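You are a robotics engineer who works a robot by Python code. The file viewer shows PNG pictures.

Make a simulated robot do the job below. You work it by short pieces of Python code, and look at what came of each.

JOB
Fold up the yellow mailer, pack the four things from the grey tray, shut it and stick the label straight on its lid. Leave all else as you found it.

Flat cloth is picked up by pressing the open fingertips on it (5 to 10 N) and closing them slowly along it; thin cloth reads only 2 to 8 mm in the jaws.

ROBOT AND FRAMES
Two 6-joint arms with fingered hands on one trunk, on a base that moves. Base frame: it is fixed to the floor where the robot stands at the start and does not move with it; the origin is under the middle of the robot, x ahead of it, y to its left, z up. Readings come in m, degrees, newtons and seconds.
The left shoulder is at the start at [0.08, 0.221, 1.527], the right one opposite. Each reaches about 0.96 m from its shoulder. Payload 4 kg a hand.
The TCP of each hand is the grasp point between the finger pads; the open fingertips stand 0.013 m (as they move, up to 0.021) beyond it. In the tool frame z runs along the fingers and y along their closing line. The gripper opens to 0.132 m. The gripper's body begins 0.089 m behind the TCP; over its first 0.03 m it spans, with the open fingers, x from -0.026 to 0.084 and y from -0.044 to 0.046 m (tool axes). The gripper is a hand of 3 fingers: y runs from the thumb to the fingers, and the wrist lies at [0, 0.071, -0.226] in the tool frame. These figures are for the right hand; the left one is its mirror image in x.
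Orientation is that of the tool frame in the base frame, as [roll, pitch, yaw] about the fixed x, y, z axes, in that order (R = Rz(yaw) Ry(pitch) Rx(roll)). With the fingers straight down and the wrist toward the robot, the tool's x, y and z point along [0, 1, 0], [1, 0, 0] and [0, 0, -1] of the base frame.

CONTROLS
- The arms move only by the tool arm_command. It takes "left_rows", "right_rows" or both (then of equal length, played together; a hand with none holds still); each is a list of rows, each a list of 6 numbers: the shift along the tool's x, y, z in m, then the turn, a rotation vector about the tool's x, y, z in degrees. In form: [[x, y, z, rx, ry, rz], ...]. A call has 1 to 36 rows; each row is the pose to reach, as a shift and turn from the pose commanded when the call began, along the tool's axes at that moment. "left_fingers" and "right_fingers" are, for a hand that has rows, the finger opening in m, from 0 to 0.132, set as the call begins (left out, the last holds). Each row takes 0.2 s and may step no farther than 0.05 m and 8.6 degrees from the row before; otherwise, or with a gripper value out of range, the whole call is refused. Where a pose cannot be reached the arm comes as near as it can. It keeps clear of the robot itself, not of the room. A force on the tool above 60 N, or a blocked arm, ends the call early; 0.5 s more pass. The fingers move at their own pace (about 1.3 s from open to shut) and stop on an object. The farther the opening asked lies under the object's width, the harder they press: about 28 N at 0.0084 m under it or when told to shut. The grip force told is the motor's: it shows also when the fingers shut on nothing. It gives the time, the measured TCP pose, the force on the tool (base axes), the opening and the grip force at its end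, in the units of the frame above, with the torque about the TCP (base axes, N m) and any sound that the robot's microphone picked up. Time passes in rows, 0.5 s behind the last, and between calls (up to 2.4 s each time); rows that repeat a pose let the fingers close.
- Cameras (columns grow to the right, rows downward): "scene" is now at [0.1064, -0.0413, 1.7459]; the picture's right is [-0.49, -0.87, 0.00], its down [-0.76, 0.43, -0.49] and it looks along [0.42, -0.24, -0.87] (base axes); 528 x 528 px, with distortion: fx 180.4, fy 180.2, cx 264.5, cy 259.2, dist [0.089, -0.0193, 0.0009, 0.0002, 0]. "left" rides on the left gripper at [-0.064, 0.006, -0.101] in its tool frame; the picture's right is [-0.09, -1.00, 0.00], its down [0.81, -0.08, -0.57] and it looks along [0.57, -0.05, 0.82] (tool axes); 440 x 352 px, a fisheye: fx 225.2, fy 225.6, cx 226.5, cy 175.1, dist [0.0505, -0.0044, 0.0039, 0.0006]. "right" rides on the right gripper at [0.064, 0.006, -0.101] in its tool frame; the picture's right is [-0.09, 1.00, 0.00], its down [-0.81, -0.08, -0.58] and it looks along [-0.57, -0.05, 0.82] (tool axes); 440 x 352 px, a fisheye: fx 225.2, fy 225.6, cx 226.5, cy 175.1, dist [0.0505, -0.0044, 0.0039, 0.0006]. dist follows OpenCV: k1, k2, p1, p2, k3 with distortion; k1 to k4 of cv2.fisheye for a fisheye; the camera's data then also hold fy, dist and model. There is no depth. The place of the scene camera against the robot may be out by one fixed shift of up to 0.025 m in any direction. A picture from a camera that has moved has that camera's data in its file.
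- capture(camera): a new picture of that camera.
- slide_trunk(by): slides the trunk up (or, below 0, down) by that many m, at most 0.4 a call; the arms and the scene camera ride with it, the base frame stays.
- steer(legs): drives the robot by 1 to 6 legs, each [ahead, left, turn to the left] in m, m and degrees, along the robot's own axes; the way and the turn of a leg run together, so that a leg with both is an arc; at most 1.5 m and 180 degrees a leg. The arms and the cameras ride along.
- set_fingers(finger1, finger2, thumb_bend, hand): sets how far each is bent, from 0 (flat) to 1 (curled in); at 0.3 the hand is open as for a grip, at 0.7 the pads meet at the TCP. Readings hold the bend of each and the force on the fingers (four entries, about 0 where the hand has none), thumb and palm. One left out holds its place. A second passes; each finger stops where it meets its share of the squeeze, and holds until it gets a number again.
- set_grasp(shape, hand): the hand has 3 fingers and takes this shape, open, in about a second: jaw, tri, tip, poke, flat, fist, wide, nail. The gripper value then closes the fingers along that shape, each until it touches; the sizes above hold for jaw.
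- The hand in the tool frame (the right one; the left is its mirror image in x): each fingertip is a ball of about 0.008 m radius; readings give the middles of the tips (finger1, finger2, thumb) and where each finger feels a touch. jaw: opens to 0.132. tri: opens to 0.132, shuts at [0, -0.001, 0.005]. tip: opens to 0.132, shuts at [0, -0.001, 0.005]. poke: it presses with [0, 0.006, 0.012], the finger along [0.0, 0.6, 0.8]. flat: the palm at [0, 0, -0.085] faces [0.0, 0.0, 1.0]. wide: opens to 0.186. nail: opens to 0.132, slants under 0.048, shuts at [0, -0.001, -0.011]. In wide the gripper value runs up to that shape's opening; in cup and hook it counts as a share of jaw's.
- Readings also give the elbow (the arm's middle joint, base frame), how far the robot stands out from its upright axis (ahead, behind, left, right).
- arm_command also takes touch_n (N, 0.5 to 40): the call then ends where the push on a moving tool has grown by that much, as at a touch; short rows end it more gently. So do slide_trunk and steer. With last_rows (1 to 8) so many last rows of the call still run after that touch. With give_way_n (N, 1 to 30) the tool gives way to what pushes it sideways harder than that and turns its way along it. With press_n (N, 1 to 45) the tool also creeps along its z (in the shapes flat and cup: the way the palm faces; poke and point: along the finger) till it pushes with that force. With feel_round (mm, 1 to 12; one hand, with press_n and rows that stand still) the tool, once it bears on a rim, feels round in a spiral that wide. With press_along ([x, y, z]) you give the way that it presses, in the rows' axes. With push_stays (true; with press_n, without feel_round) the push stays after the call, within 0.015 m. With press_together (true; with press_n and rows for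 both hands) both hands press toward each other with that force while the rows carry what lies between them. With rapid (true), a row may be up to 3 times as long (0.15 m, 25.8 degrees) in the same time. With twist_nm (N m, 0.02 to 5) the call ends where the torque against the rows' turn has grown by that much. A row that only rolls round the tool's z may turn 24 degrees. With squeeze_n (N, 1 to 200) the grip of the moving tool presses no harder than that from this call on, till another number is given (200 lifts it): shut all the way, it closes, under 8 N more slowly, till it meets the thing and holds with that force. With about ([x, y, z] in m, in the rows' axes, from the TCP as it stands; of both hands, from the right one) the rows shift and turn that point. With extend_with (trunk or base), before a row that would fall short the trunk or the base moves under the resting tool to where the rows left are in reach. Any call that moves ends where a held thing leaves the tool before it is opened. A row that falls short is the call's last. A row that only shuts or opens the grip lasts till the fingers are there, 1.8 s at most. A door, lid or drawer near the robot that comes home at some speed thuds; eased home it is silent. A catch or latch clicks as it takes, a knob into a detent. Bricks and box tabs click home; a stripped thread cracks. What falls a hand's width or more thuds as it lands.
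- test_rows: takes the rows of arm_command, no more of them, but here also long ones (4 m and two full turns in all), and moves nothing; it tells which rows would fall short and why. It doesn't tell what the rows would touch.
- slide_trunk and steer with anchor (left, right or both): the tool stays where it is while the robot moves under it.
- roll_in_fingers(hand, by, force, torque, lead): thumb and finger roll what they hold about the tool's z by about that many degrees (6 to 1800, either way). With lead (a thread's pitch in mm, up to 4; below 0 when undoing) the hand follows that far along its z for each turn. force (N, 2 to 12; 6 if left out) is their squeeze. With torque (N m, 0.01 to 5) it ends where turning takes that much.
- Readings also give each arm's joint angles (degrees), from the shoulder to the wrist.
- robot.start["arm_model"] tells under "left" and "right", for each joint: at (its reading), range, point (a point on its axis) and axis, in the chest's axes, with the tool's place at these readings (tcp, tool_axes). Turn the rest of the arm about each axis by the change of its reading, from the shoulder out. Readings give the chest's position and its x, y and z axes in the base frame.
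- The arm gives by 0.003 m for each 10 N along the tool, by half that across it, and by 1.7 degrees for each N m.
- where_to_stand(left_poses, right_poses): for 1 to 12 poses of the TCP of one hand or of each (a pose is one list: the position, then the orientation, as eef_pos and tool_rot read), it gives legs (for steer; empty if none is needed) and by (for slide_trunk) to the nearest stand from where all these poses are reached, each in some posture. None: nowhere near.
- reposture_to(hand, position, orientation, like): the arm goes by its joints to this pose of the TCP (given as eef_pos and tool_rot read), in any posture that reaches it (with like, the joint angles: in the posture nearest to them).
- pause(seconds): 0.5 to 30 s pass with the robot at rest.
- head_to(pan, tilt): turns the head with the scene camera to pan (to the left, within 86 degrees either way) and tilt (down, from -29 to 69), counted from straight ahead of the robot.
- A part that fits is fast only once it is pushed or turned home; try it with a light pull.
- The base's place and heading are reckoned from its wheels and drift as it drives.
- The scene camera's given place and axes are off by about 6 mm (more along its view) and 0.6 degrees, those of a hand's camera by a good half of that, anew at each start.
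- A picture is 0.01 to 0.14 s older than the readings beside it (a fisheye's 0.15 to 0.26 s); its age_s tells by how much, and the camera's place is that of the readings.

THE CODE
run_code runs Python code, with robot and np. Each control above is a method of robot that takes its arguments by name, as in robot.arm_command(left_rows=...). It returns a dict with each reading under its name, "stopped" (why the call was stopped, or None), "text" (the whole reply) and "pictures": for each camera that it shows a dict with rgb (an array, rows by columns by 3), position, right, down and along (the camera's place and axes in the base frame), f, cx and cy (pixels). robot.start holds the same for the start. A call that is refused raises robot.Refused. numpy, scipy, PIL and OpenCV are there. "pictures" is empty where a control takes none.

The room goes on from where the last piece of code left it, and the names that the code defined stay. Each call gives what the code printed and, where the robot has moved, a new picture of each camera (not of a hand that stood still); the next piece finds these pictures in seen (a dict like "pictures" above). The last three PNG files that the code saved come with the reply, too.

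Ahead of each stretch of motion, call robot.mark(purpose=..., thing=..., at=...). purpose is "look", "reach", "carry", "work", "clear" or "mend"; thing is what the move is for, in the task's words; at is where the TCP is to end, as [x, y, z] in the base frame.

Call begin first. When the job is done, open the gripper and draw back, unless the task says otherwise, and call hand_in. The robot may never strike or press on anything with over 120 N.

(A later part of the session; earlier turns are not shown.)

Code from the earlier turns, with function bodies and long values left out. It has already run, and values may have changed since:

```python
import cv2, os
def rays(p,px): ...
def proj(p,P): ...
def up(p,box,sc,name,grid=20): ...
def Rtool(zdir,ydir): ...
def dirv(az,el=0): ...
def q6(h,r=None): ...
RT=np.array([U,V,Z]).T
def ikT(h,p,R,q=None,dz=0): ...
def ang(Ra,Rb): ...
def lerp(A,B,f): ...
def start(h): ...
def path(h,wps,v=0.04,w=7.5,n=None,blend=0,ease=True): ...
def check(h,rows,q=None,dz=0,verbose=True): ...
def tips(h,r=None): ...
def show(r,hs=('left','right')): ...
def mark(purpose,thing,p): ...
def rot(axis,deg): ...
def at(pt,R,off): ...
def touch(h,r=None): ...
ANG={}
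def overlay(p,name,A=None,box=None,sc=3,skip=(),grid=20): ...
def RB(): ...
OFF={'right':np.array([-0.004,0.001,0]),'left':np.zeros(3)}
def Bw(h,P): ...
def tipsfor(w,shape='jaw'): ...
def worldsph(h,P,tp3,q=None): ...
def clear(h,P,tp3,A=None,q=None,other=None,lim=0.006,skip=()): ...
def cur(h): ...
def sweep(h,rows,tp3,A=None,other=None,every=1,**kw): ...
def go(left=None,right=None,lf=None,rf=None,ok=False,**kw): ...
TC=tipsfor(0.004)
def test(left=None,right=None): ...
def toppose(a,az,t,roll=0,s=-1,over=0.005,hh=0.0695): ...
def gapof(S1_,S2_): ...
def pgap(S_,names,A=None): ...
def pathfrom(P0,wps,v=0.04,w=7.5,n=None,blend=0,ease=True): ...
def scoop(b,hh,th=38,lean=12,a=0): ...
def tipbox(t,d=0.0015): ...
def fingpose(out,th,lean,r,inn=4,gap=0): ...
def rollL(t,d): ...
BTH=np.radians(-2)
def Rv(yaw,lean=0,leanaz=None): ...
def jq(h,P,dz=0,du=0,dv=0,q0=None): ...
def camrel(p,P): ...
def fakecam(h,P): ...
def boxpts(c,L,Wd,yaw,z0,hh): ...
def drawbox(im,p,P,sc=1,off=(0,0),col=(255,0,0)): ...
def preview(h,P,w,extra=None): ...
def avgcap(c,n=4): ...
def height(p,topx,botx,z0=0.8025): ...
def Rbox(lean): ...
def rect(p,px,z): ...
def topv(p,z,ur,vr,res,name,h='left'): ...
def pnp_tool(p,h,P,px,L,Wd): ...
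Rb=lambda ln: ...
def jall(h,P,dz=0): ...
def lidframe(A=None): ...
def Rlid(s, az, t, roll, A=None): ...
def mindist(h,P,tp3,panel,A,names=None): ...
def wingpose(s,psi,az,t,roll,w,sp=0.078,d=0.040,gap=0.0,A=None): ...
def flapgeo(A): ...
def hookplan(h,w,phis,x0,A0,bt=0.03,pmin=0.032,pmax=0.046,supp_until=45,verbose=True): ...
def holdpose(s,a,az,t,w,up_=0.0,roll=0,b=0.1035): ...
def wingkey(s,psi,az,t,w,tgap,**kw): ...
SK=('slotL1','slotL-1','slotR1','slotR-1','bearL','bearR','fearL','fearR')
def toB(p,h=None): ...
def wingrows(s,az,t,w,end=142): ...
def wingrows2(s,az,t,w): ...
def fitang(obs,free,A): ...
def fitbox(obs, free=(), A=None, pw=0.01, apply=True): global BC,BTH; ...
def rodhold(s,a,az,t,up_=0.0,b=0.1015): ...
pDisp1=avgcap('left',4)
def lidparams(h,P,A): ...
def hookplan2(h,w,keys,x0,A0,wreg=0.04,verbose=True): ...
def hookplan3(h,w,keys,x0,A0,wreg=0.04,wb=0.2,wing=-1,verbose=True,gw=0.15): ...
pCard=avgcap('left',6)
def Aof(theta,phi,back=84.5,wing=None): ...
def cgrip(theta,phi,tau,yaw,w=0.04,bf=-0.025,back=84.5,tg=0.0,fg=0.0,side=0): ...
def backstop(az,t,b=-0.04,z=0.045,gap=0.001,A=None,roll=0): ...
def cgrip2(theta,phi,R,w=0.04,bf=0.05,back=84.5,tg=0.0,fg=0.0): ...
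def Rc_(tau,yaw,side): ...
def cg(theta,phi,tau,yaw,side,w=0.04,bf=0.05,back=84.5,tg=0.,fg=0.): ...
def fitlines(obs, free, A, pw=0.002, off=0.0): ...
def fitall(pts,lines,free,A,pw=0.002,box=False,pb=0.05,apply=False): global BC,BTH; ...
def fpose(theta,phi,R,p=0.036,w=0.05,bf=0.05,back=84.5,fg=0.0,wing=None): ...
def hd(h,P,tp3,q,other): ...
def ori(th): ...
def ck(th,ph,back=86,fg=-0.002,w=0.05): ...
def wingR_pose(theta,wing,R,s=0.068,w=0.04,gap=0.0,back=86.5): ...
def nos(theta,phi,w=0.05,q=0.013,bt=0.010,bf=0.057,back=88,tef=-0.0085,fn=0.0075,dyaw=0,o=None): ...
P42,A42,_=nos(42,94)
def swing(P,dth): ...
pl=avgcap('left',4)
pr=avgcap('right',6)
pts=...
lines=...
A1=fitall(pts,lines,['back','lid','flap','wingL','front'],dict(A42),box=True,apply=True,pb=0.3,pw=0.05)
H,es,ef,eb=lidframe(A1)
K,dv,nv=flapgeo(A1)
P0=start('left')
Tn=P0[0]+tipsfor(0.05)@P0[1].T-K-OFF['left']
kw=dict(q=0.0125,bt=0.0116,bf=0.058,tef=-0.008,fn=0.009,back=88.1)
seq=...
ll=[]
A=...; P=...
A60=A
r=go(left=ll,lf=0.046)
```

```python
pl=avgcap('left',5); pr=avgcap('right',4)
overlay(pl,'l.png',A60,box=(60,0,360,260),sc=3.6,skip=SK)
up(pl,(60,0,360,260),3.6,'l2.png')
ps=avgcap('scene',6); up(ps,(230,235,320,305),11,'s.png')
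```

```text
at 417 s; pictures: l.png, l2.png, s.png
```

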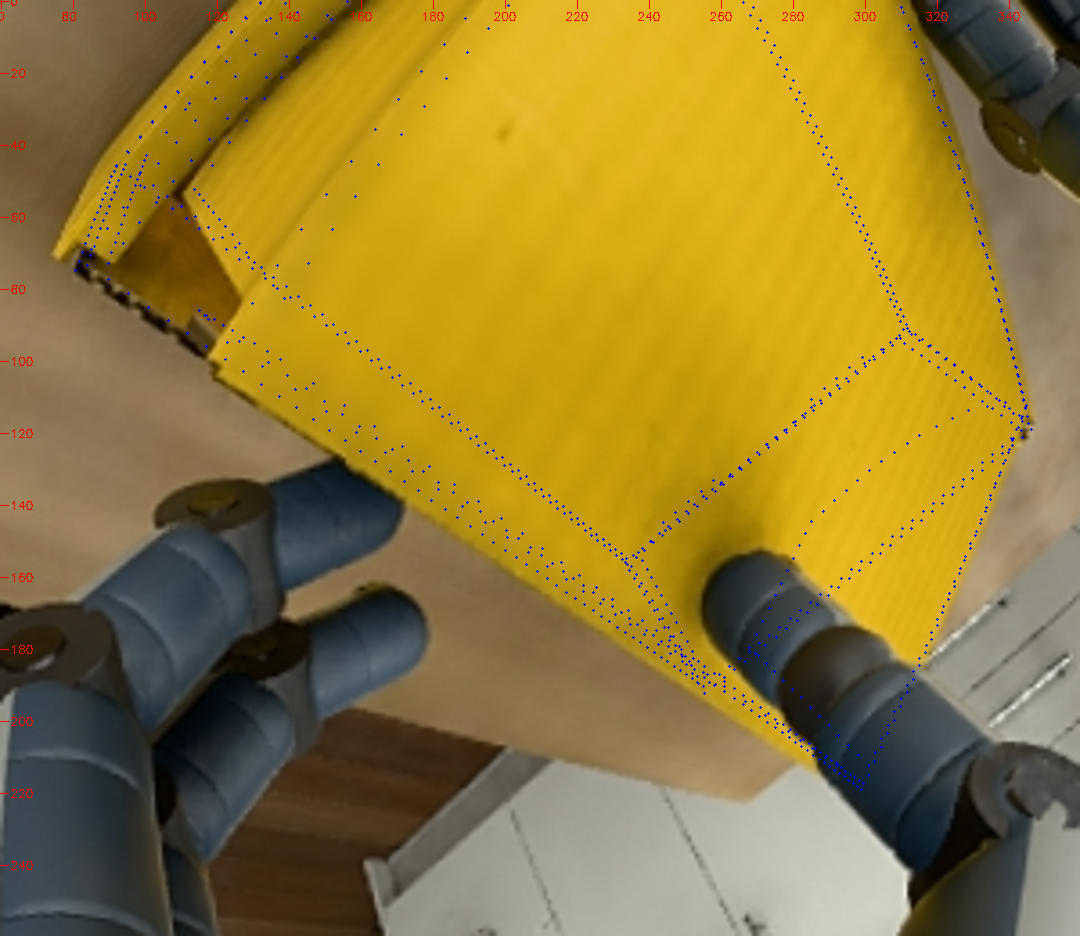

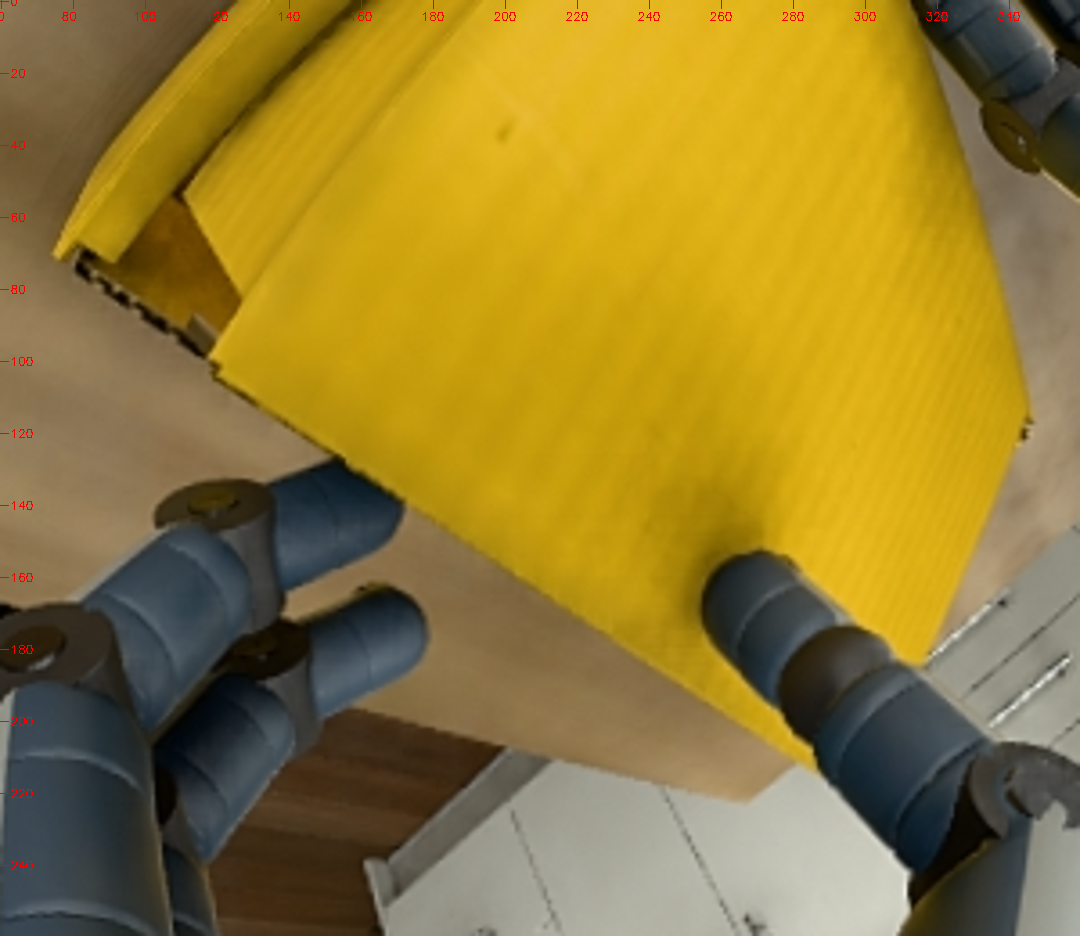

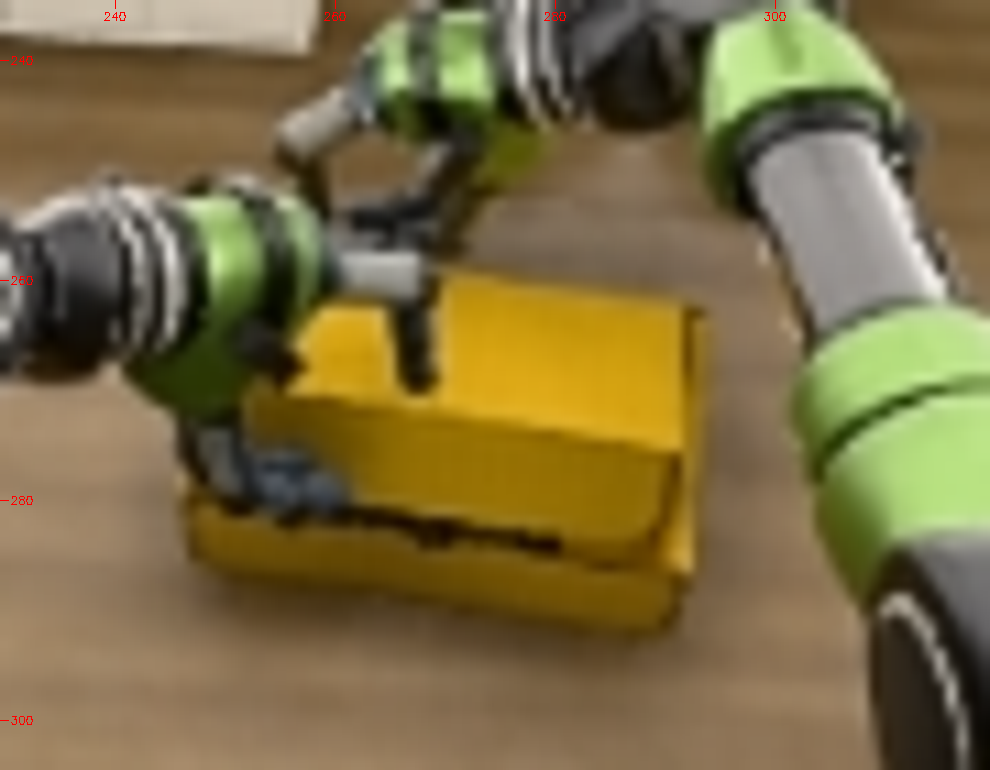

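```python
pts=[(pl,'left','lid',3,(117.5,100)),(pl,'left','wingL',6,(109.5,53.5)),(pl,'left','back',2,(345.5,117.5)),(pl,'left','outL',2,(75,71))]
lines=[(pl,'left','flap',(0,1),[(140,117),(200,155),(260,194)]),(pl,'left','front',(2,3),[(90,80),(110,93)]),(pl,'left','lid',(0,1),[(314,5),(330,52),(342,100)]),(pl,'left','flap',(4,5),[(114,87)])]
A1=fitall(pts,lines,['back','lid','flap','wingL','front'],dict(A60),box=True,apply=False,pb=0.5,pw=0.05)
H,es,ef,eb=lidframe(A1); K,dv,nv=flapgeo(A1)
print('tips (p,n,b)',((tips('left')-K-OFF['left'])@np.array([dv,nv,eb]).T).round(4))
print('tips (es,ef)',((tips('left')-K-OFF['left'])@np.array([es,ef]).T).round(4))
tip=K+0.0565*dv; print('tip radius',np.linalg.norm(tip-H), 'tip in box',toB(tip+OFF['left'],'left'))
overlay(pl,'l.png',A1,box=(60,40,180,130),sc=9,skip=SK)
up(pl,(60,40,180,130),9,'l2.png')
```

```text
{'back': 90.8, 'lid': 60.3, 'flap': 101.5, 'wingL': 85.4, 'front': 88.6} theta 61.1 box [1.35 1.4  0.42] res [-3.5, 0.1, -0.7, 0.9, -0.2, -0.1, 4.0, 3.2, 4.0, 2.2, 1.0, -0.1, 0.1, -3.9, -2.8, -0.9, -0.0]
tips (p,n,b) [[ 0.0295  0.0063  0.0597]
 [ 0.0286  0.0213  0.0412]
 [-0.0065 -0.0185  0.0132]]
tips (es,ef) [[ 0.0003  0.0301]
 [ 0.0151  0.0323]
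 [-0.0169 -0.0101]]
tip radius 0.128748229055332 tip in box [-0.0619  0.      0.0699]
at 417 s; pictures: l.png, l2.png
```

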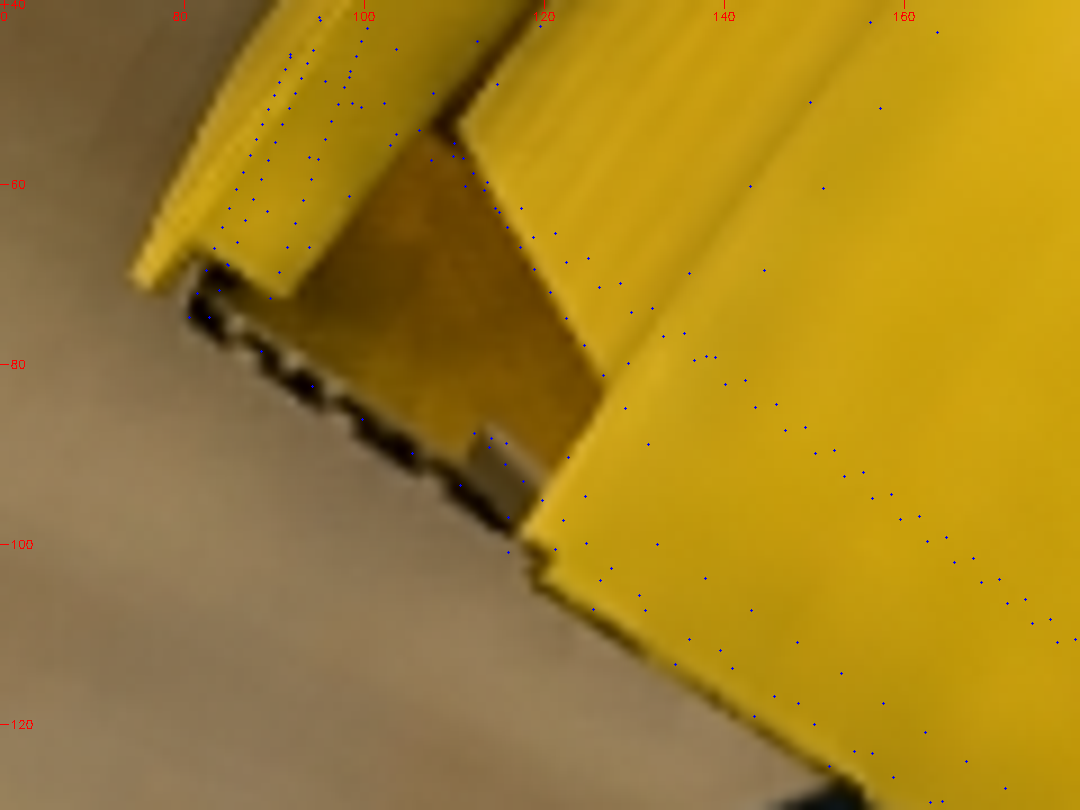

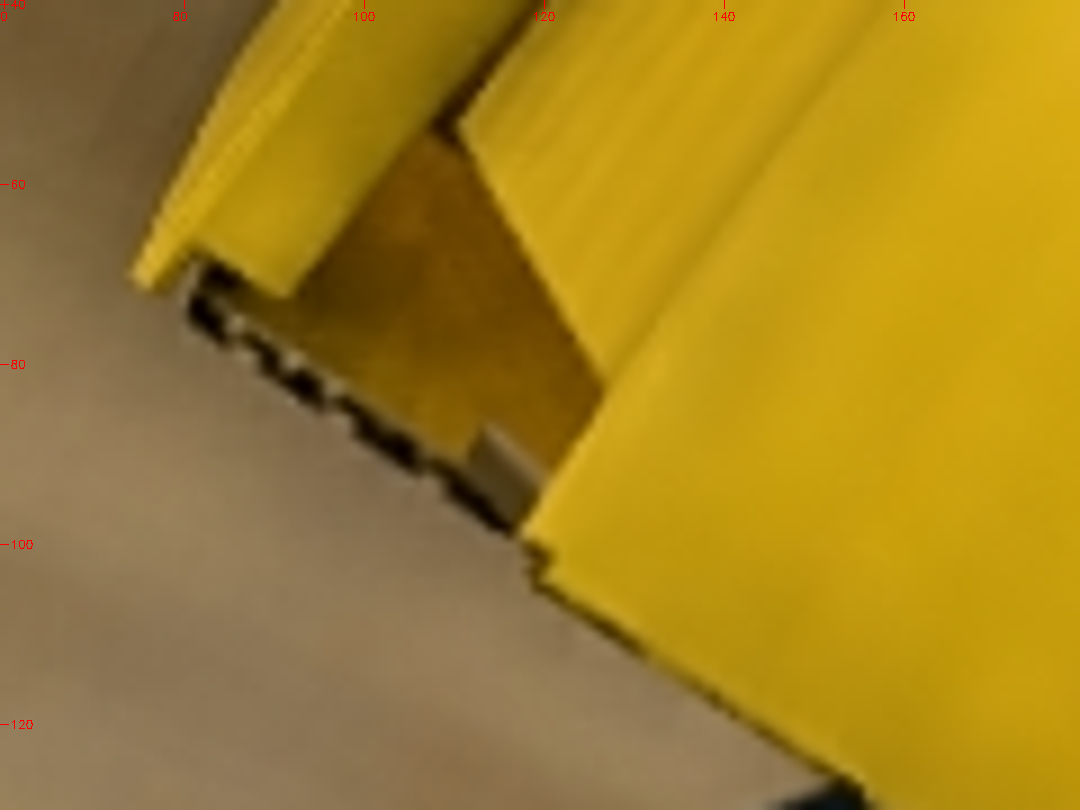

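```python
ANG.update(dict(A1,back=89,lid=62))
w=0.046; t3=tipsfor(w)
def thumbpose(theta,R,q=0.0135,bt=0.0116,tef=-0.008,back=88.1,phi=90):
    A=Aof(theta,phi,back,wing=86); H,es,ef,eb=lidframe(A); K=H+0.1275*es+OFF['left']
    return at(K-q*es+tef*ef+bt*eb,R,t3[2]),A
ll=[];AA=[]
for th in (62,64.5,67,69,70.3):
    P,A,i=nos(th,99.5,w,**kw); ll.append(P); AA.append(A)
R70=ll[-1][1]
for o in ((-8,142,18),(-12,140,20),(0,145,20)):
    Rf=RB()@Rc_(*o); P,A=thumbpose(90.5,Rf); print(o,round(ang(R70,Rf)),jq('left',P),toB(P[0]+t3@Rf.T,'left').round(3).tolist())
Rf=RB()@Rc_(-8,142,18)
for th,f,ph in ((71,0.15,96),(72,0.36,93),(74,0.57,92),(77,0.76,91),(80.5,0.9,90),(84,1,90),(87,1,90),(89,1,90),(90.3,1,90)):
    P,A=thumbpose(th,lerp((0,R70),(0,Rf),f)[1],phi=ph); ll.append(P); AA.append(A)
sweep('left',ll,t3,AA,other=cur('right'),skip=SK+('lid',),lim=0.007); test(left=ll)
for P in ll: print(toB(P[0]+t3@P[1].T,'left')[1:].round(4).tolist())
```

```text
(-8, 142, 18) 28 [ -9.   5.  99.  37. -73. 153.] [[-0.086, 0.043, 0.06], [-0.092, 0.073, 0.067], [-0.043, 0.017, 0.069]]
(-12, 140, 20) 30 [ -8.   7.  95.  40. -76. 153.] [[-0.086, 0.044, 0.062], [-0.091, 0.074, 0.068], [-0.043, 0.017, 0.069]]
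(0, 145, 20) 22 [ -9.  -0. 102.  39. -65. 151.] [[-0.087, 0.04, 0.052], [-0.093, 0.07, 0.059], [-0.043, 0.017, 0.069]]
left rows 14 err 0.0000 margin 17 jump 8 q end [ -9.   5.  99.  37. -73. 154.]
    0 {'thm-flap': 6, 'f2m-flap': 4, 'tht-flap': 5, 'f2t-flap': 1}
    1 {'thm-flap': 6, 'f2m-flap': 4, 'tht-flap': 5, 'f2t-flap': 1}
    2 {'thm-flap': 6, 'f2m-flap': 4, 'tht-flap': 5, 'f2t-flap': 1}
    3 {'f2t-front': 7, 'thm-flap': 6, 'f2m-flap': 4, 'tht-flap': 5, 'f2t-flap': 1}
    4 {'f2m-front': 5, 'f2t-front': 4, 'thm-flap': 6, 'f2m-flap': 4, 'tht-flap': 5, 'f2t-flap': 1}
    5 {'f2t-front': 5, 'f2m-flap': 5, 'tht-flap': 5, 'f2t-flap': 2}
    6 {'tht-flap': 5, 'f2t-flap': 6}
    7 {'tht-flap': 5}
    8 {'tht-flap': 5}
    9 {'tht-flap': 5}
    10 {'tht-flap': 5}
    11 {'tht-flap': 5}
    12 {'tht-flap': 5}
    13 {'tht-flap': 5}
every row is in reach
left fingertips at the last pose, as now bent (base frame): [[0.653, -0.009, 0.863], [0.635, -0.022, 0.871], [0.672, -0.069, 0.873]]
[[-0.0628, 0.0708, 0.1054], [-0.0266, 0.0149, 0.1233]]
[[-0.0642, 0.071, 0.099], [-0.0291, 0.0152, 0.1189]]
[[-0.0654, 0.0711, 0.0924], [-0.0315, 0.0155, 0.1145]]
[[-0.0661, 0.0712, 0.0872], [-0.0332, 0.0157, 0.1109]]
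[[-0.0665, 0.0713, 0.0838], [-0.0343, 0.0159, 0.1085]]
[[-0.0692, 0.0718, 0.0855], [-0.0339, 0.0158, 0.1069]]
[[-0.0741, 0.0724, 0.0888], [-0.0347, 0.0159, 0.1051]]
[[-0.0792, 0.0729, 0.0903], [-0.0361, 0.0161, 0.1013]]
[[-0.0841, 0.0731, 0.0894], [-0.038, 0.0163, 0.0957]]
[[-0.0878, 0.0731, 0.086], [-0.0398, 0.0165, 0.0889]]
[[-0.0905, 0.073, 0.0814], [-0.0412, 0.0167, 0.0821]]
[[-0.0914, 0.0732, 0.0748], [-0.0421, 0.0168, 0.0762]]
[[-0.0919, 0.0732, 0.0704], [-0.0425, 0.0169, 0.0722]]
[[-0.0921, 0.0732, 0.0675], [-0.0427, 0.0169, 0.0696]]
at 417 s; pictures: scene
```

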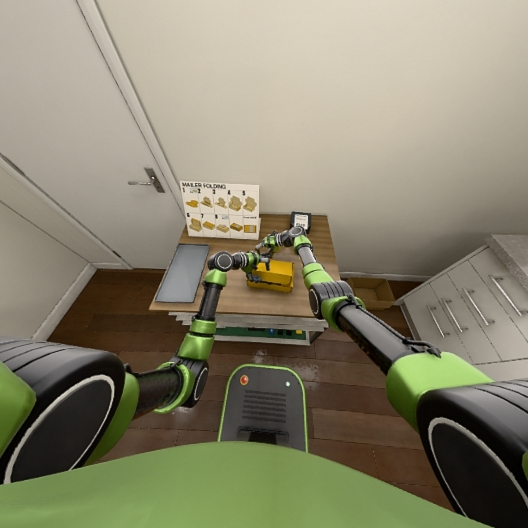

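```python
for P in (ll[4],ll[-1]): print([toB(t,'left').round(4).tolist() for t in P[0]+t3@P[1].T])
mark('work','mailer lid and tuck flap',ll[-1][0])
r=go(left=ll,touch_n=8,ok=True); print(touch('left'),touch('right')); show(r,['right']); print([l for l in r['text'].split('\n') if 'sound' in l.lower()])
```

```text
[[-0.0831, 0.0425, 0.0778], [-0.065, 0.058, 0.0749], [-0.036, 0.0116, 0.1085]]
[[-0.1024, 0.0392, 0.0676], [-0.0886, 0.0572, 0.0598], [-0.0444, 0.0116, 0.0696]]
t 418.9 stopped: stopped in row 9 (left hand): the held thing left the tool; the commanded pose is now the measured one
  > left joints allow a turn about the tool's z of: [80.0, -20.0]
  > stopped in row 9 (left hand): the held thing left the tool; the commanded pose is now the measured one
  left p [0.6453 0.1823 0.9009] z [ 0.07 -0.4  -0.91] y [-0.62  0.7  -0.36] F [-0.1 -0.5 -0.3] w 0.0446 ff [0.0, 0.0, 0.1, 0.0, 0.0, 0.0] q [ -6.  -1. 106.  49. -65. 137.]
     tips [[0.6361, 0.2089, 0.8828], [0.6178, 0.1941, 0.887], [0.665, 0.1589, 0.9075]]
[] [None, ([0.7761, 0.1725, 0.8645], [-0.02, 0.0272, -0.0112]), None]
t 418.9 stopped: stopped in row 9 (left hand): the held thing left the tool; the commanded pose is now the measured one
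  > left joints allow a turn about the tool's z of: [80.0, -20.0]
  > stopped in row 9 (left hand): the held thing left the tool; the commanded pose is now the measured one
  right p [0.7991 0.1995 0.8674] z [ 0.05  0.47 -0.88] y [-0.09 -0.88 -0.47] F [ 0.7  0.  -0.5] w 0.0048 ff [0.0, 0.5, 0.0, 0.0, 0.1, 0.1] q [-12.  37.  43.  70. -72.  86.]
     tips [[0.8107, 0.1921, 0.8575], [0.7872, 0.1947, 0.8584], [0.7999, 0.2115, 0.869]]
[]
at 419 s; pictures: scene, left
```

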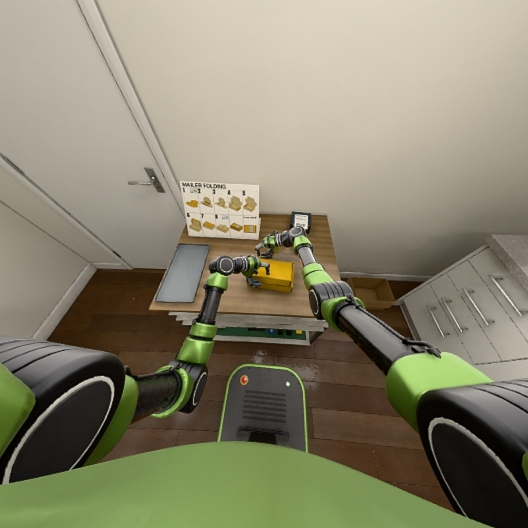

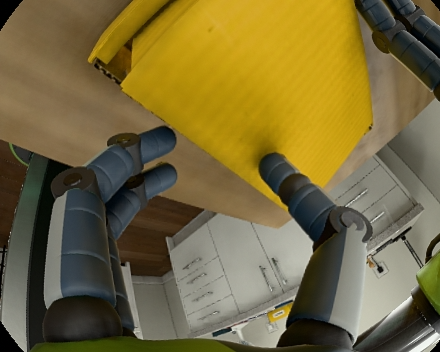

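```python
pl=avgcap('left',5); pr=avgcap('right',4)
A90=Aof(90,90,88,wing=87)
overlay(pl,'l.png',A90,sc=2.5,skip=SK)
up(pr,None,2.3,'r.png')
ps=avgcap('scene',6); up(ps,(230,235,320,305),11,'s.png')
```

```text
at 419 s; pictures: l.png, r.png, s.png
```

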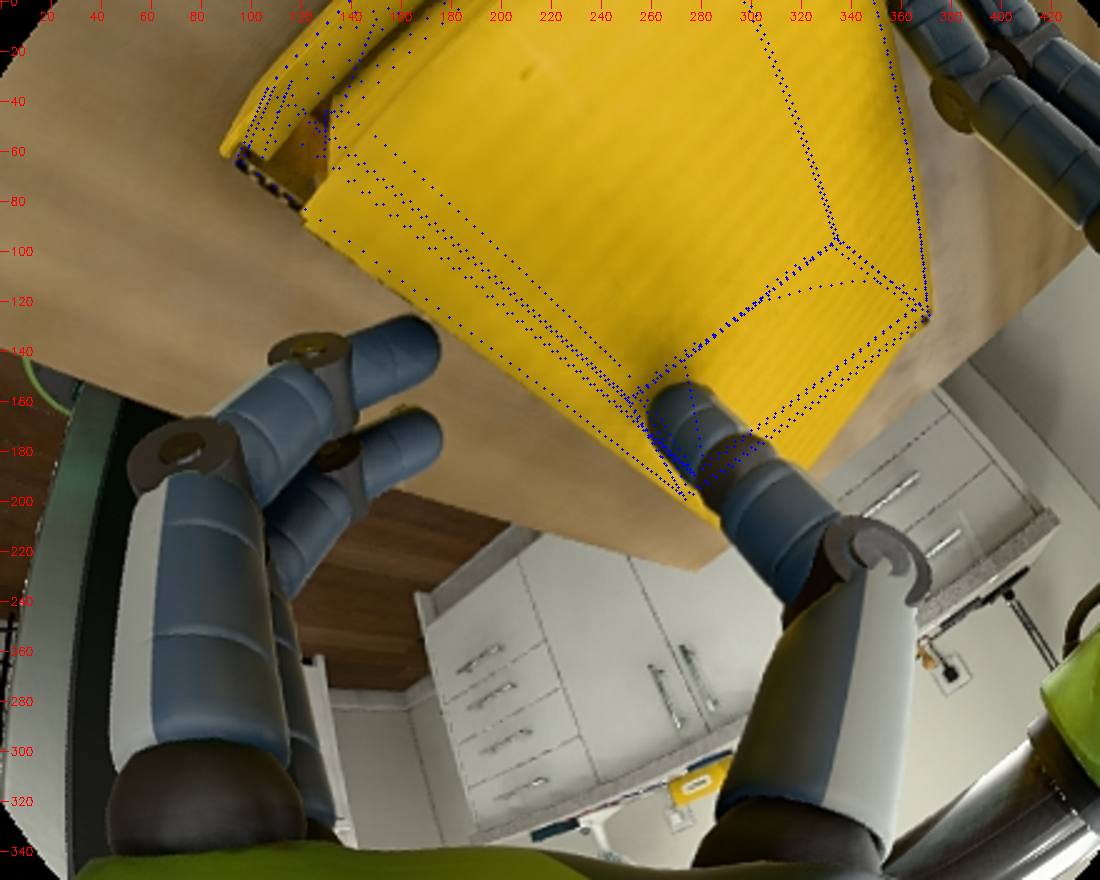

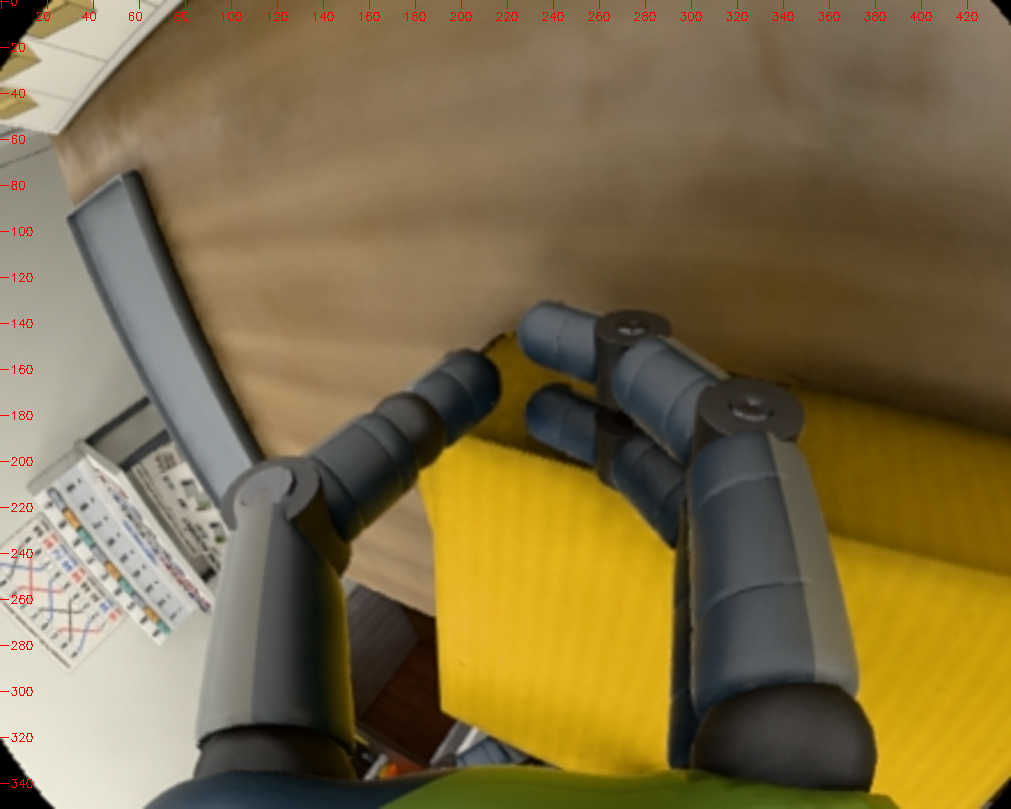

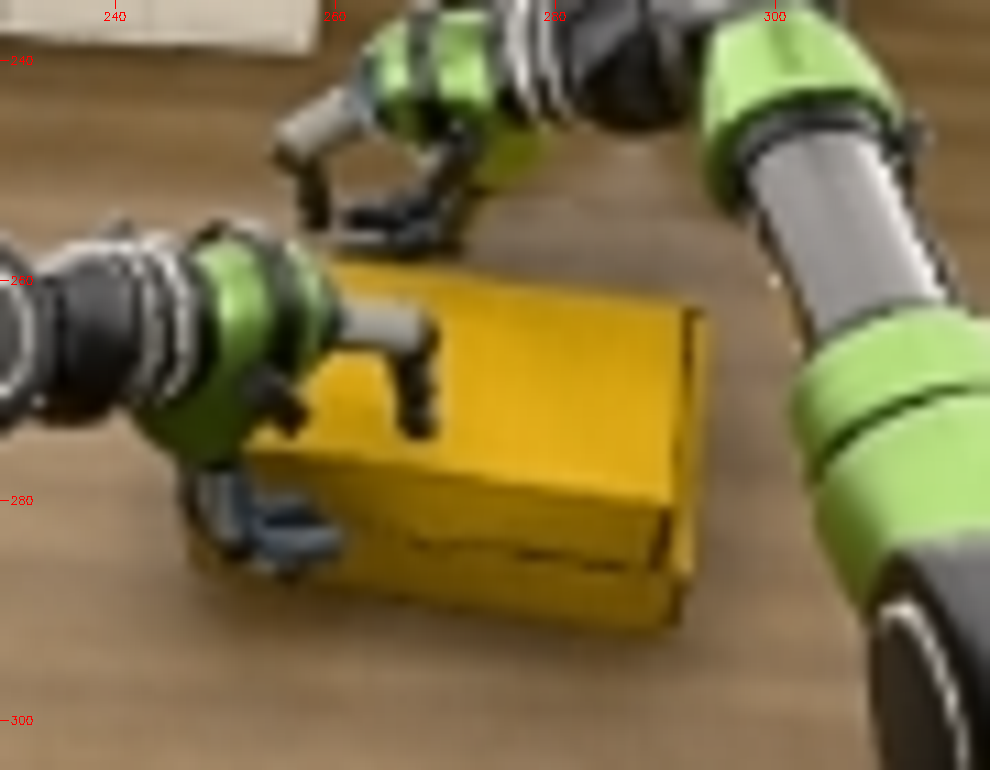

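```python
up(pDisp1,(270,0,390,110),9,'a.png',grid=10)
up(pCard,(160,35,250,120),12,'b.png',grid=10)
up(pCard,(0,0,120,90),9,'c.png',grid=10)
print(pDisp1['position']@RT,pCard['position']@RT)
```

```text
[0.7913 0.2983 1.0683] [0.6573 0.258  1.0379]
at 419 s; pictures: a.png, b.png, c.png
```

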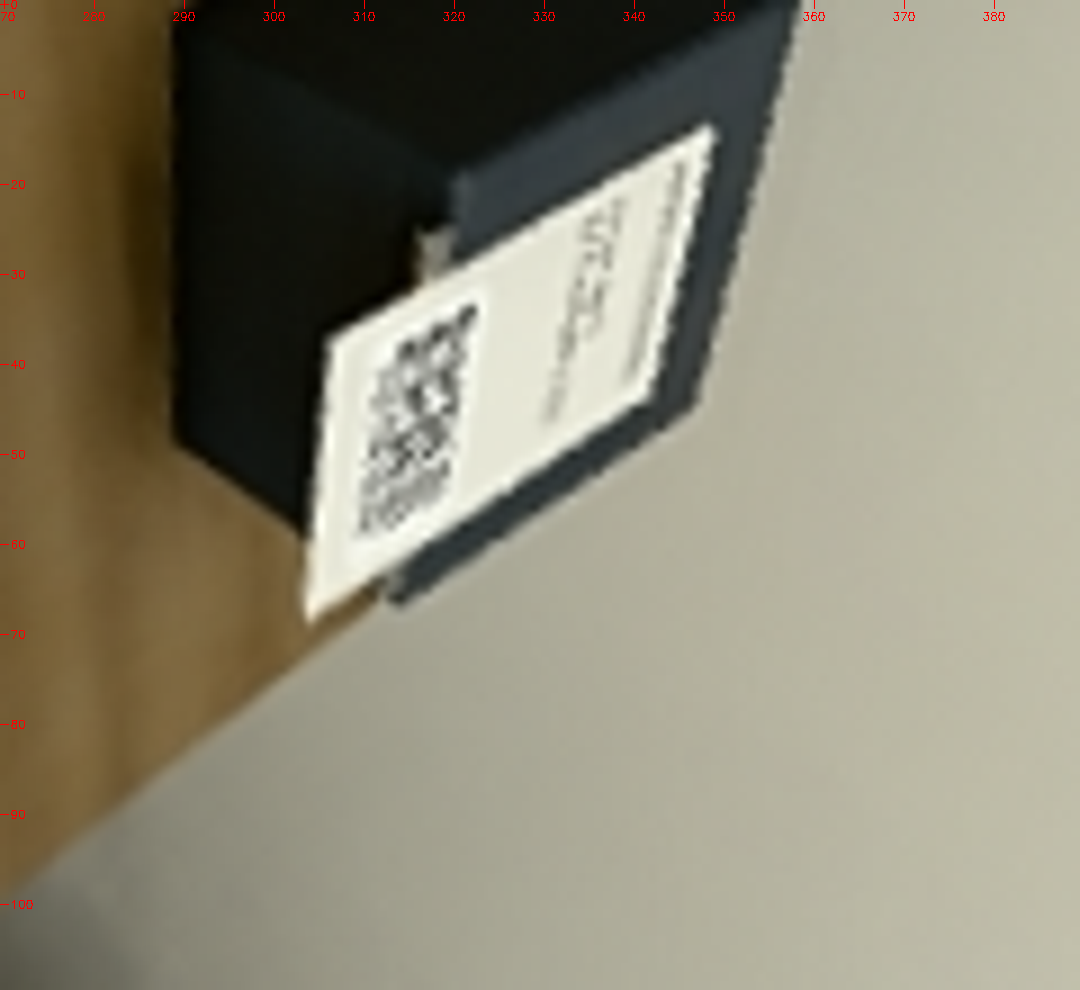

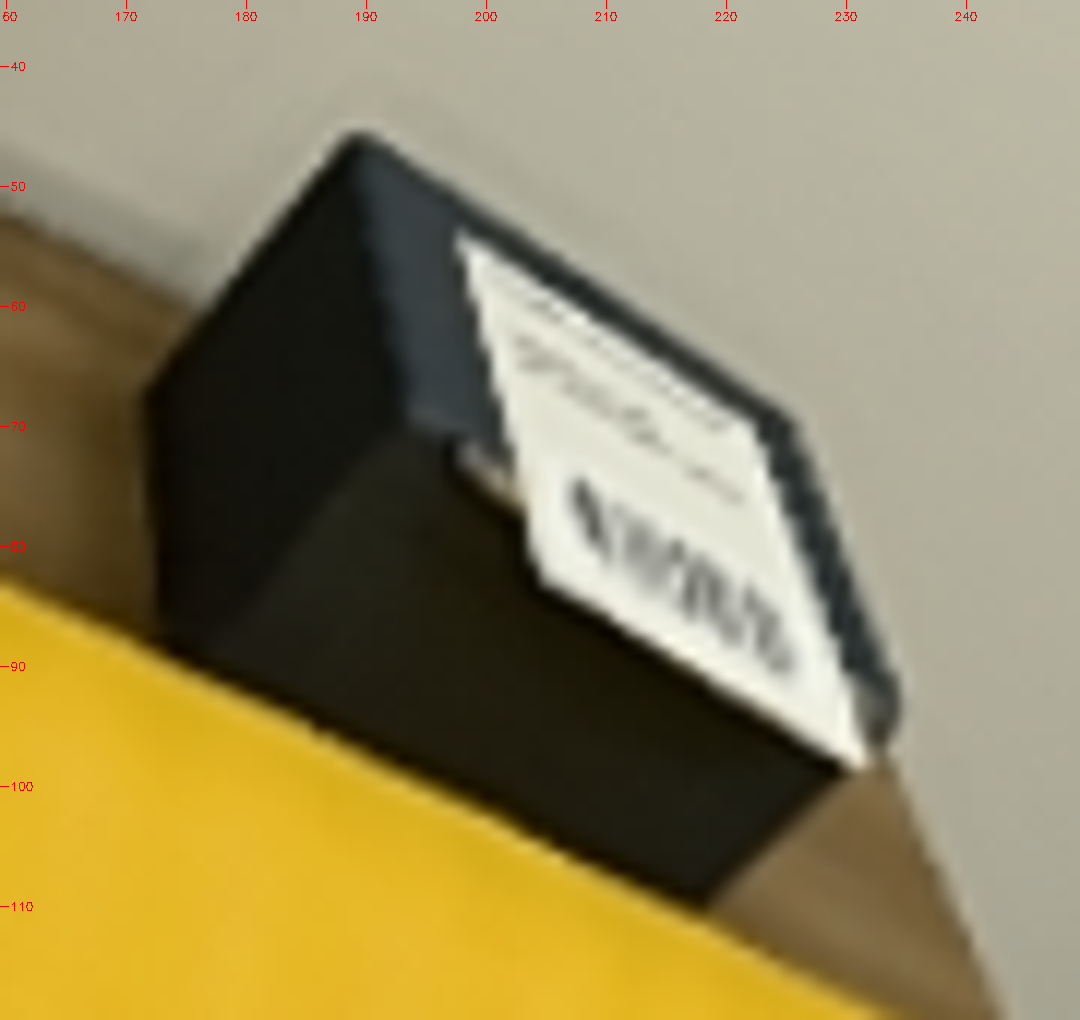

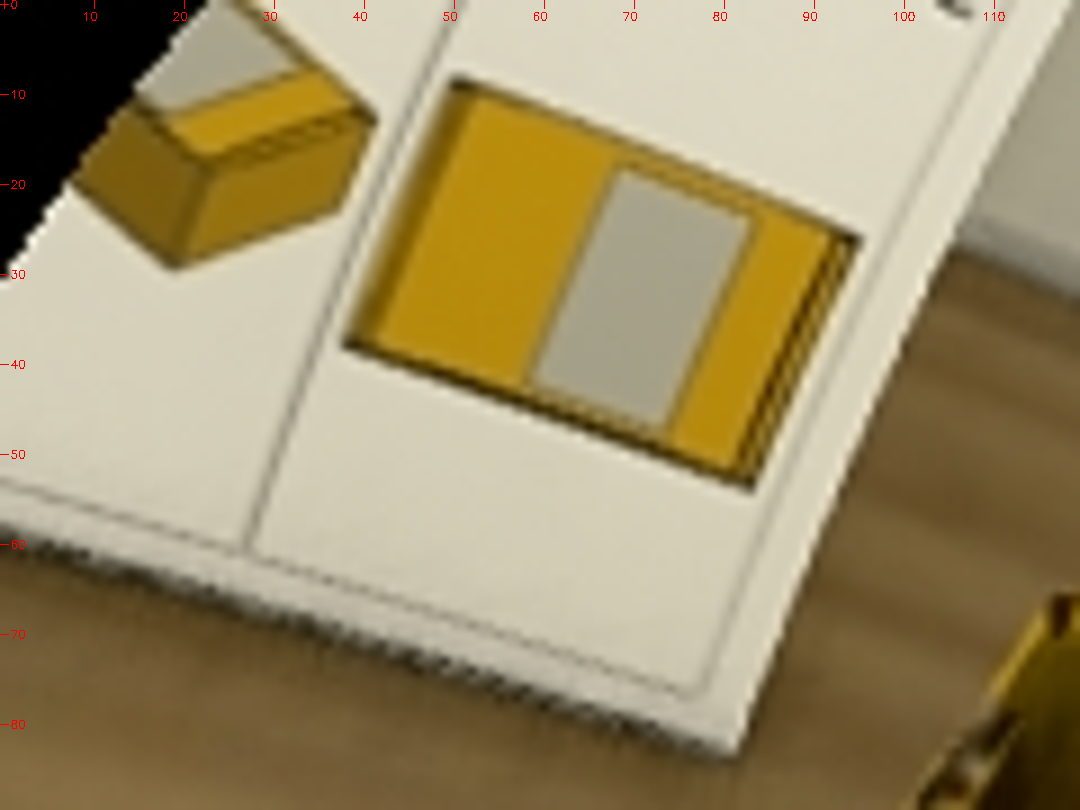

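```python
def tri2(obs):
    Am=np.zeros((3,3)); b=np.zeros(3); R_=[]
    for p,px in obs:
        d=rays(p,np.array([px],float))[0]; d=d/np.linalg.norm(d); M=np.eye(3)-np.outer(d,d); Am+=M; b+=M@p['position']; R_.append((M,p['position']))
    X=np.linalg.solve(Am,b); return X@RT,[round(float(np.linalg.norm(M@(X-o)))*1000,1) for M,o in R_]
L1=[(305.8,36.8),(348.7,13.2),(341.6,44.3),(303.4,68.8)]; L2=[(204.3,82.8),(197.5,53.5),(222.3,70),(231.8,98.8)]
LC=[]
for a,b in zip(L1,L2):
    X,e=tri2([(pDisp1,a),(pCard,b)]); LC.append(X); print(X.round(4),e)
LC=np.array(LC); print([round(np.linalg.norm(LC[i]-LC[(i+1)%4]),4) for i in range(4)])
for nm,a,b in (('tfl',(320,19),(193.5,69.5)),('tfr',(313,67),(234.5,93.5)),('tbr',(347,45),(225.5,69)),('bfr',(289,48),(218.5,110))):
    X,e=tri2([(pDisp1,a),(pCard,b)]); print(nm,X.round(4),e)
# card
def nrm(p,px):
    d=rays(p,np.array(px,float)); return np.c_[d@p['right'],d@p['down']]/(d@p['along'])[:,None]
src=nrm(pCard,[(49.5,7.8),(95.5,26),(83.3,54),(37.8,38)]); dst=np.array([[0.069,0.108],[0.069,-0.108],[-0.069,-0.108],[-0.069,0.108]])
Hm=cv2.getPerspectiveTransform(src.astype(np.float32),dst.astype(np.float32))
print(cv2.perspectiveTransform(nrm(pCard,[(68.7,18.2),(82.8,23.7),(73.3,47.2),(58.8,42)])[None].astype(np.float32),Hm)[0].round(4))
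```

```text
[0.9964 0.0205 0.8739] [1.3, 1.3]
[1.102  0.0149 0.8802] [1.1, 1.1]
[ 1.0953 -0.0621  0.8799] [0.8, 0.8]
[ 0.9852 -0.0502  0.8777] [0.6, 0.6]
[np.float64(0.1059), np.float64(0.0773), np.float64(0.1107), np.float64(0.0716)]
tfl [1.0313 0.0369 0.8725] [0.8, 0.8]
tfr [ 1.0118 -0.0685  0.8785] [1.5, 1.5]
tbr [ 1.1247 -0.0884  0.8759] [1.3, 1.3]
bfr [ 1.0074 -0.0628  0.8207] [7.5, 7.5]
[[ 0.0566  0.0135]
 [ 0.057  -0.0527]
 [-0.0557 -0.0546]
 [-0.0557  0.0142]]
at 419 s; pictures: none, as the robot has not moved
```

```python
def Rlab(yaw,beta,roll=0): return Rtool(dirv(yaw,-beta),dirv(yaw,90-beta))@rot([0,0,1],roll)
Pg=(np.array([0.999,-0.016,0.877]),Rlab(-5.5,0)); print(Pg[1].round(2))
Pp=(Bw('right',[-0.04,-0.02,0.1]),Rlab(np.degrees(BTH),20))
for dz in (0,-0.05,-0.1,-0.15,-0.2):
  for du in (0,0.04):
    S_=ikT('right',Pg[0]-[du,0,0],Pg[1],'all',dz); S2=ikT('right',Pp[0]-[du,0,0],Pp[1],'all',dz)
    f=lambda S_:[np.round(s[0] if isinstance(s,tuple) else s).astype(int).tolist() for s in S_ if abs((s[0] if isinstance(s,tuple) else s)[0])<90]
    print(dz,du,f(S_),f(S2))
print(q6('right'),q6('left'))
```

```text
[[ 0.1  0.   1. ]
 [ 1.   0.  -0.1]
 [ 0.   1.   0. ]]
0 0 [] [[-41, -5, 105, -21, -78, 46], [-41, -5, 105, 159, 78, -134]]
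0 0.04 [[-10, 32, 36, -29, -21, 36], [-10, 32, 36, 151, 21, -144]] [[-45, -10, 109, -23, -80, 51], [-45, -10, 109, 157, 80, -129]]
-0.05 0 [[-9, 38, 35, -23, -26, 29], [-9, 38, 35, 157, 26, -151]] [[-41, -4, 112, -21, -86, 43], [-41, -4, 112, 159, 86, -137]]
-0.05 0.04 [[-10, 27, 54, -19, -33, 25], [-10, 27, 54, 161, 33, -155]] [[-45, -9, 116, -23, -87, 47], [-45, -9, 116, 157, 87, -133]]
-0.1 0 [[-9, 33, 52, -16, -37, 21], [-9, 33, 52, 164, 37, -159]] [[-41, -2, 118, -21, -94, 40], [-41, -2, 118, 159, 94, -140]]
-0.1 0.04 [[-10, 25, 65, -15, -42, 20]] [[-45, -7, 123, -23, -95, 44], [-45, -7, 123, 157, 95, -136]]
-0.15 0 [[-9, 32, 62, -13, -46, 18]] [[-41, 1, 124, -21, -102, 37], [-41, 1, 124, 159, 102, -143]]
-0.15 0.04 [[-10, 25, 74, -13, -50, 17]] [[-45, -4, 129, -23, -104, 40], [-45, -4, 129, 157, 104, -140]]
-0.2 0 [[-9, 32, 70, -12, -54, 15]] [[-41, 5, 128, -22, -110, 34], [-41, 5, 128, 158, 110, -146]]
-0.2 0.04 [[-10, 26, 81, -12, -58, 15]] [[-45, 1, 133, -25, -113, 36], [-45, 1, 133, 155, 113, -144]]
[-11.5  36.7  43.3  70.2 -71.6  86.2] [ -6.3  -1.2 105.9  49.  -65.2 137. ]
at 419 s; pictures: none, as the robot has not moved
```

```python
def labframe(yaw,beta=0,roll=0): # columns: along (to far end), left, up
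    return rot([0,0,1],yaw)@rot([0,1,0],beta)@rot([1,0,0],roll)
def Rhold(off): return Rtool(dirv(off,0),[0,0,1.])   # hand in label frame
LEN=0.110
Acl=Aof(90,90,89,wing=87)
tcl=tipsfor(0.0)
for off in (25,35,45):
    Rh=Rhold(off)
    Pg=(np.array([0.991,-0.015,0.877])+labframe(-5.5)@np.array([0.014,0,0])-labframe(-5.5)@Rh@np.array([0,0,0.0045]),labframe(-5.5)@Rh)
    for beta in (22,26):
        Lf=RB()@labframe(0,beta); far=Bw('right',[0.06,-0.02,0.0645]); pin=far-Lf[:,0]*(LEN-0.014)
        Pp=at(pin,Lf@Rh,[0,0,0.0045])
        print(off,beta,[ (dz,jq('right',Pg,dz),jq('right',Pp,dz)) for dz in (-0.1,-0.14)],clear('right',Pp,tcl,Acl,skip=SK,lim=0.012),clear('right',Pp,tipsfor(0.012),Acl,skip=SK,lim=0.012))
```

```text
25 22 [(-0.1, array([  1.,  36.,  48.,  28., -39., -37.]), array([-24.,  -8., 124.,   5., -85.,   9.])), (-0.14, array([  1.,  34.,  57.,  24., -46., -32.]), array([-24.,  -5., 128.,   5., -93.,  10.]))] {'thm-front': 8, 'thm-flap': 12} {'thm-front': 5, 'thm-lid': 9, 'thm-flap': 8}
25 26 [(-0.1, array([  1.,  36.,  48.,  28., -39., -37.]), array([-23.,  -5., 124.,   7., -92.,  10.])), (-0.14, array([  1.,  34.,  57.,  24., -46., -32.]), array([-23.,  -2., 128.,   7., -99.,  11.]))] {} {}
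35 22 [(-0.1, array([  4.,  41.,  38.,  41., -43., -57.]), array([-17.,  -8., 122.,  17., -85.,  -5.])), (-0.14, array([  4.,  39.,  49.,  36., -50., -50.]), array([-17.,  -5., 127.,  16., -92.,  -3.]))] {'thp-front': 10, 'thm-front': 6, 'thm-lid': 11, 'thm-flap': 10} {'thp-front': 9, 'thm-front': 3, 'thm-lid': 7, 'thm-flap': 6}
35 26 [(-0.1, array([  4.,  41.,  38.,  41., -43., -57.]), array([-16.,  -5., 123.,  18., -91.,  -3.])), (-0.14, array([  4.,  39.,  49.,  36., -50., -50.]), array([-16.,  -2., 127.,  18., -98.,  -1.]))] {} {}
45 22 [(-0.1, None, array([-10.,  -6., 119.,  27., -87., -18.])), (-0.14, array([  7.,  47.,  34.,  46., -53., -68.]), array([-10.,  -4., 124.,  27., -94., -15.]))] {'thp-front': 5, 'thm-front': 3, 'thp-lid': 12, 'thm-lid': 8, 'thm-flap': 7} {'thp-front': 4, 'thm-front': 0, 'thp-lid': 12, 'thm-lid': 5, 'thm-flap': 4}
45 26 [(-0.1, None, array([ -9.,  -4., 119.,  28., -93., -15.])), (-0.14, array([  7.,  47.,  34.,  46., -53., -68.]), array([ -9.,  -1., 124.,  29., -99., -12.]))] {'thm-front': 11} {'thp-front': 11, 'thm-front': 9}
at 419 s; pictures: none, as the robot has not moved
```

```python
OFFY=30; Rh=Rhold(OFFY); LYAW=-5.5; LF=np.array([0.991,-0.015,0.877])
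def labgrasp(LF,yaw,depth=0.014,back=0.0,up_=0.0,lat=0.0,beta=0):
    Lf=labframe(yaw,beta); R=Lf@Rh
    p,_=at(LF+Lf@np.array([depth,lat,0]),R,[0,0,0.0045]); return (p-back*R[:,2]+[0,0,up_],R)
Ppv=labgrasp(LF,LYAW,back=0.055,up_=0.11)
pr0=start('right')
wp=[(pr0[0]+RB()@np.array([0.018,-0.01,0.012]),pr0[1]),(np.array([0.86,0.10,0.95]),lerp(pr0,Ppv,0.35)[1]),Ppv]
rr=path('right',wp,v=0.03,blend=12); print(len(rr),ang(pr0[1],Ppv[1]))
Rn=start('left')[1]; Rf=RB()@Rc_(-3,142,20); t3=tipsfor(0.046)
ll=[];AA=[]
for th,f in ((73,0.25),(75.5,0.5),(78.5,0.75),(81.5,0.92),(84.5,1),(87,1),(89,1),(90.3,1)):
    P,A=thumbpose(th,lerp((0,Rn),(0,Rf),f)[1],q=0.016); ll.append(P); AA.append(A)
print(start('left')[0],ll[0][0],ang(Rn,Rf))
sweep('left',ll,t3,AA,other=cur('right'),skip=SK+('lid',),lim=0.007)
sweep('right',rr,TC,Aof(74,90,89),other=worldsph('left',ll[-1],t3,jq('left',ll[-1])),skip=SK,lim=0.007)
test(left=ll+[ll[-1]]*(len(rr)-len(ll)),right=rr)
fc=fakecam('right',Ppv); print(proj(fc,LC@RT.T).round())
```

```text
22 150.55246354676066
[0.6453 0.1823 0.9009] [0.6483 0.1824 0.8998] 13.026984622687275
left rows 8 err 0.0000 margin 22 jump 4 q end [ -8.   3. 100.  41. -69. 149.]
    0 {'f2t-flap': 5}
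right rows 22 err 0.0000 margin 27 jump 10 q end [  5.  27.  64.  32. -50. -43.]
every row is in reach
left fingertips at the last pose, as now bent (base frame): [[0.659, -0.014, 0.858], [0.639, -0.024, 0.866], [0.677, -0.073, 0.873]]
right fingertips at the last pose, as now bent (base frame): [[0.886, -0.347, 0.997], [0.887, -0.371, 0.997], [0.885, -0.359, 0.976]]
[[ 84. 100.]
 [140. 114.]
 [145. 175.]
 [ 90. 185.]]
at 419 s; pictures: scene
```

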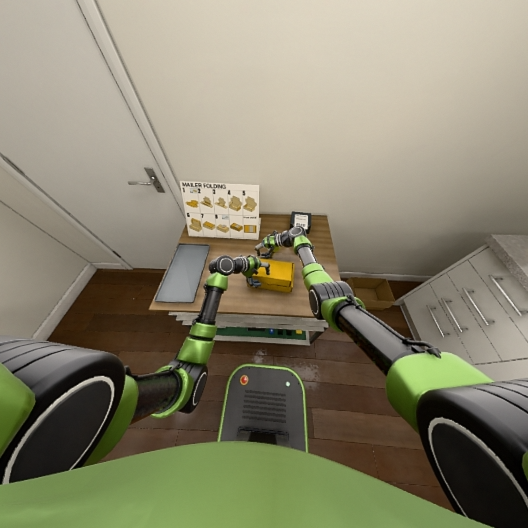

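```python
ll=[]
for th,f in ((73.5,0.25),(76,0.5),(79,0.75),(82,0.92),(85,1),(87.5,1),(89.3,1),(90.5,1)):
    P,A=thumbpose(th,lerp((0,Rn),(0,Rf),f)[1],q=0.0135); ll.append(P)
mark('work','mailer lid',ll[-1][0])
r=go(left=ll,right=rr,rf=0.035); print(touch('left')); print([l for l in r['text'].split('\n') if 'sound' in l.lower() or 'mean force' in l.lower()])
```

```text
t 424.6 stopped: None
  > left joints allow a turn about the tool's z of: [80.0, -20.0]
  > right joints allow a turn about the tool's z of: [90.0, -60.0]
  left p [0.6379 0.1832 0.8729] z [-0.09 -0.33 -0.94] y [-0.72  0.67 -0.17] F [-0.3 -0.5  0.3] w 0.0459 ff [0.0, 0.1, 0.1, 0.0, 0.0, 0.0] q [ -8.   2. 100.  41. -69. 149.]
     tips [[0.623, 0.2102, 0.8583], [0.6074, 0.1938, 0.8658], [0.6611, 0.1604, 0.8738]]
  right p [ 0.9506 -0.0398  0.9856] z [0.91 0.42 0.  ] y [-0.  0.  1.] F [-1.  -0.1 -0.2] w 0.0345 ff [0.0, 0.1, 0.0, 0.0, 0.0, 0.1] q [  5.  27.  64.  32. -50. -43.]
     tips [[0.9509, -0.026, 1.0107], [0.9612, -0.0478, 1.0103], [0.9538, -0.0382, 0.9584]]
[]
[]
at 425 s; pictures: scene, right, left
```

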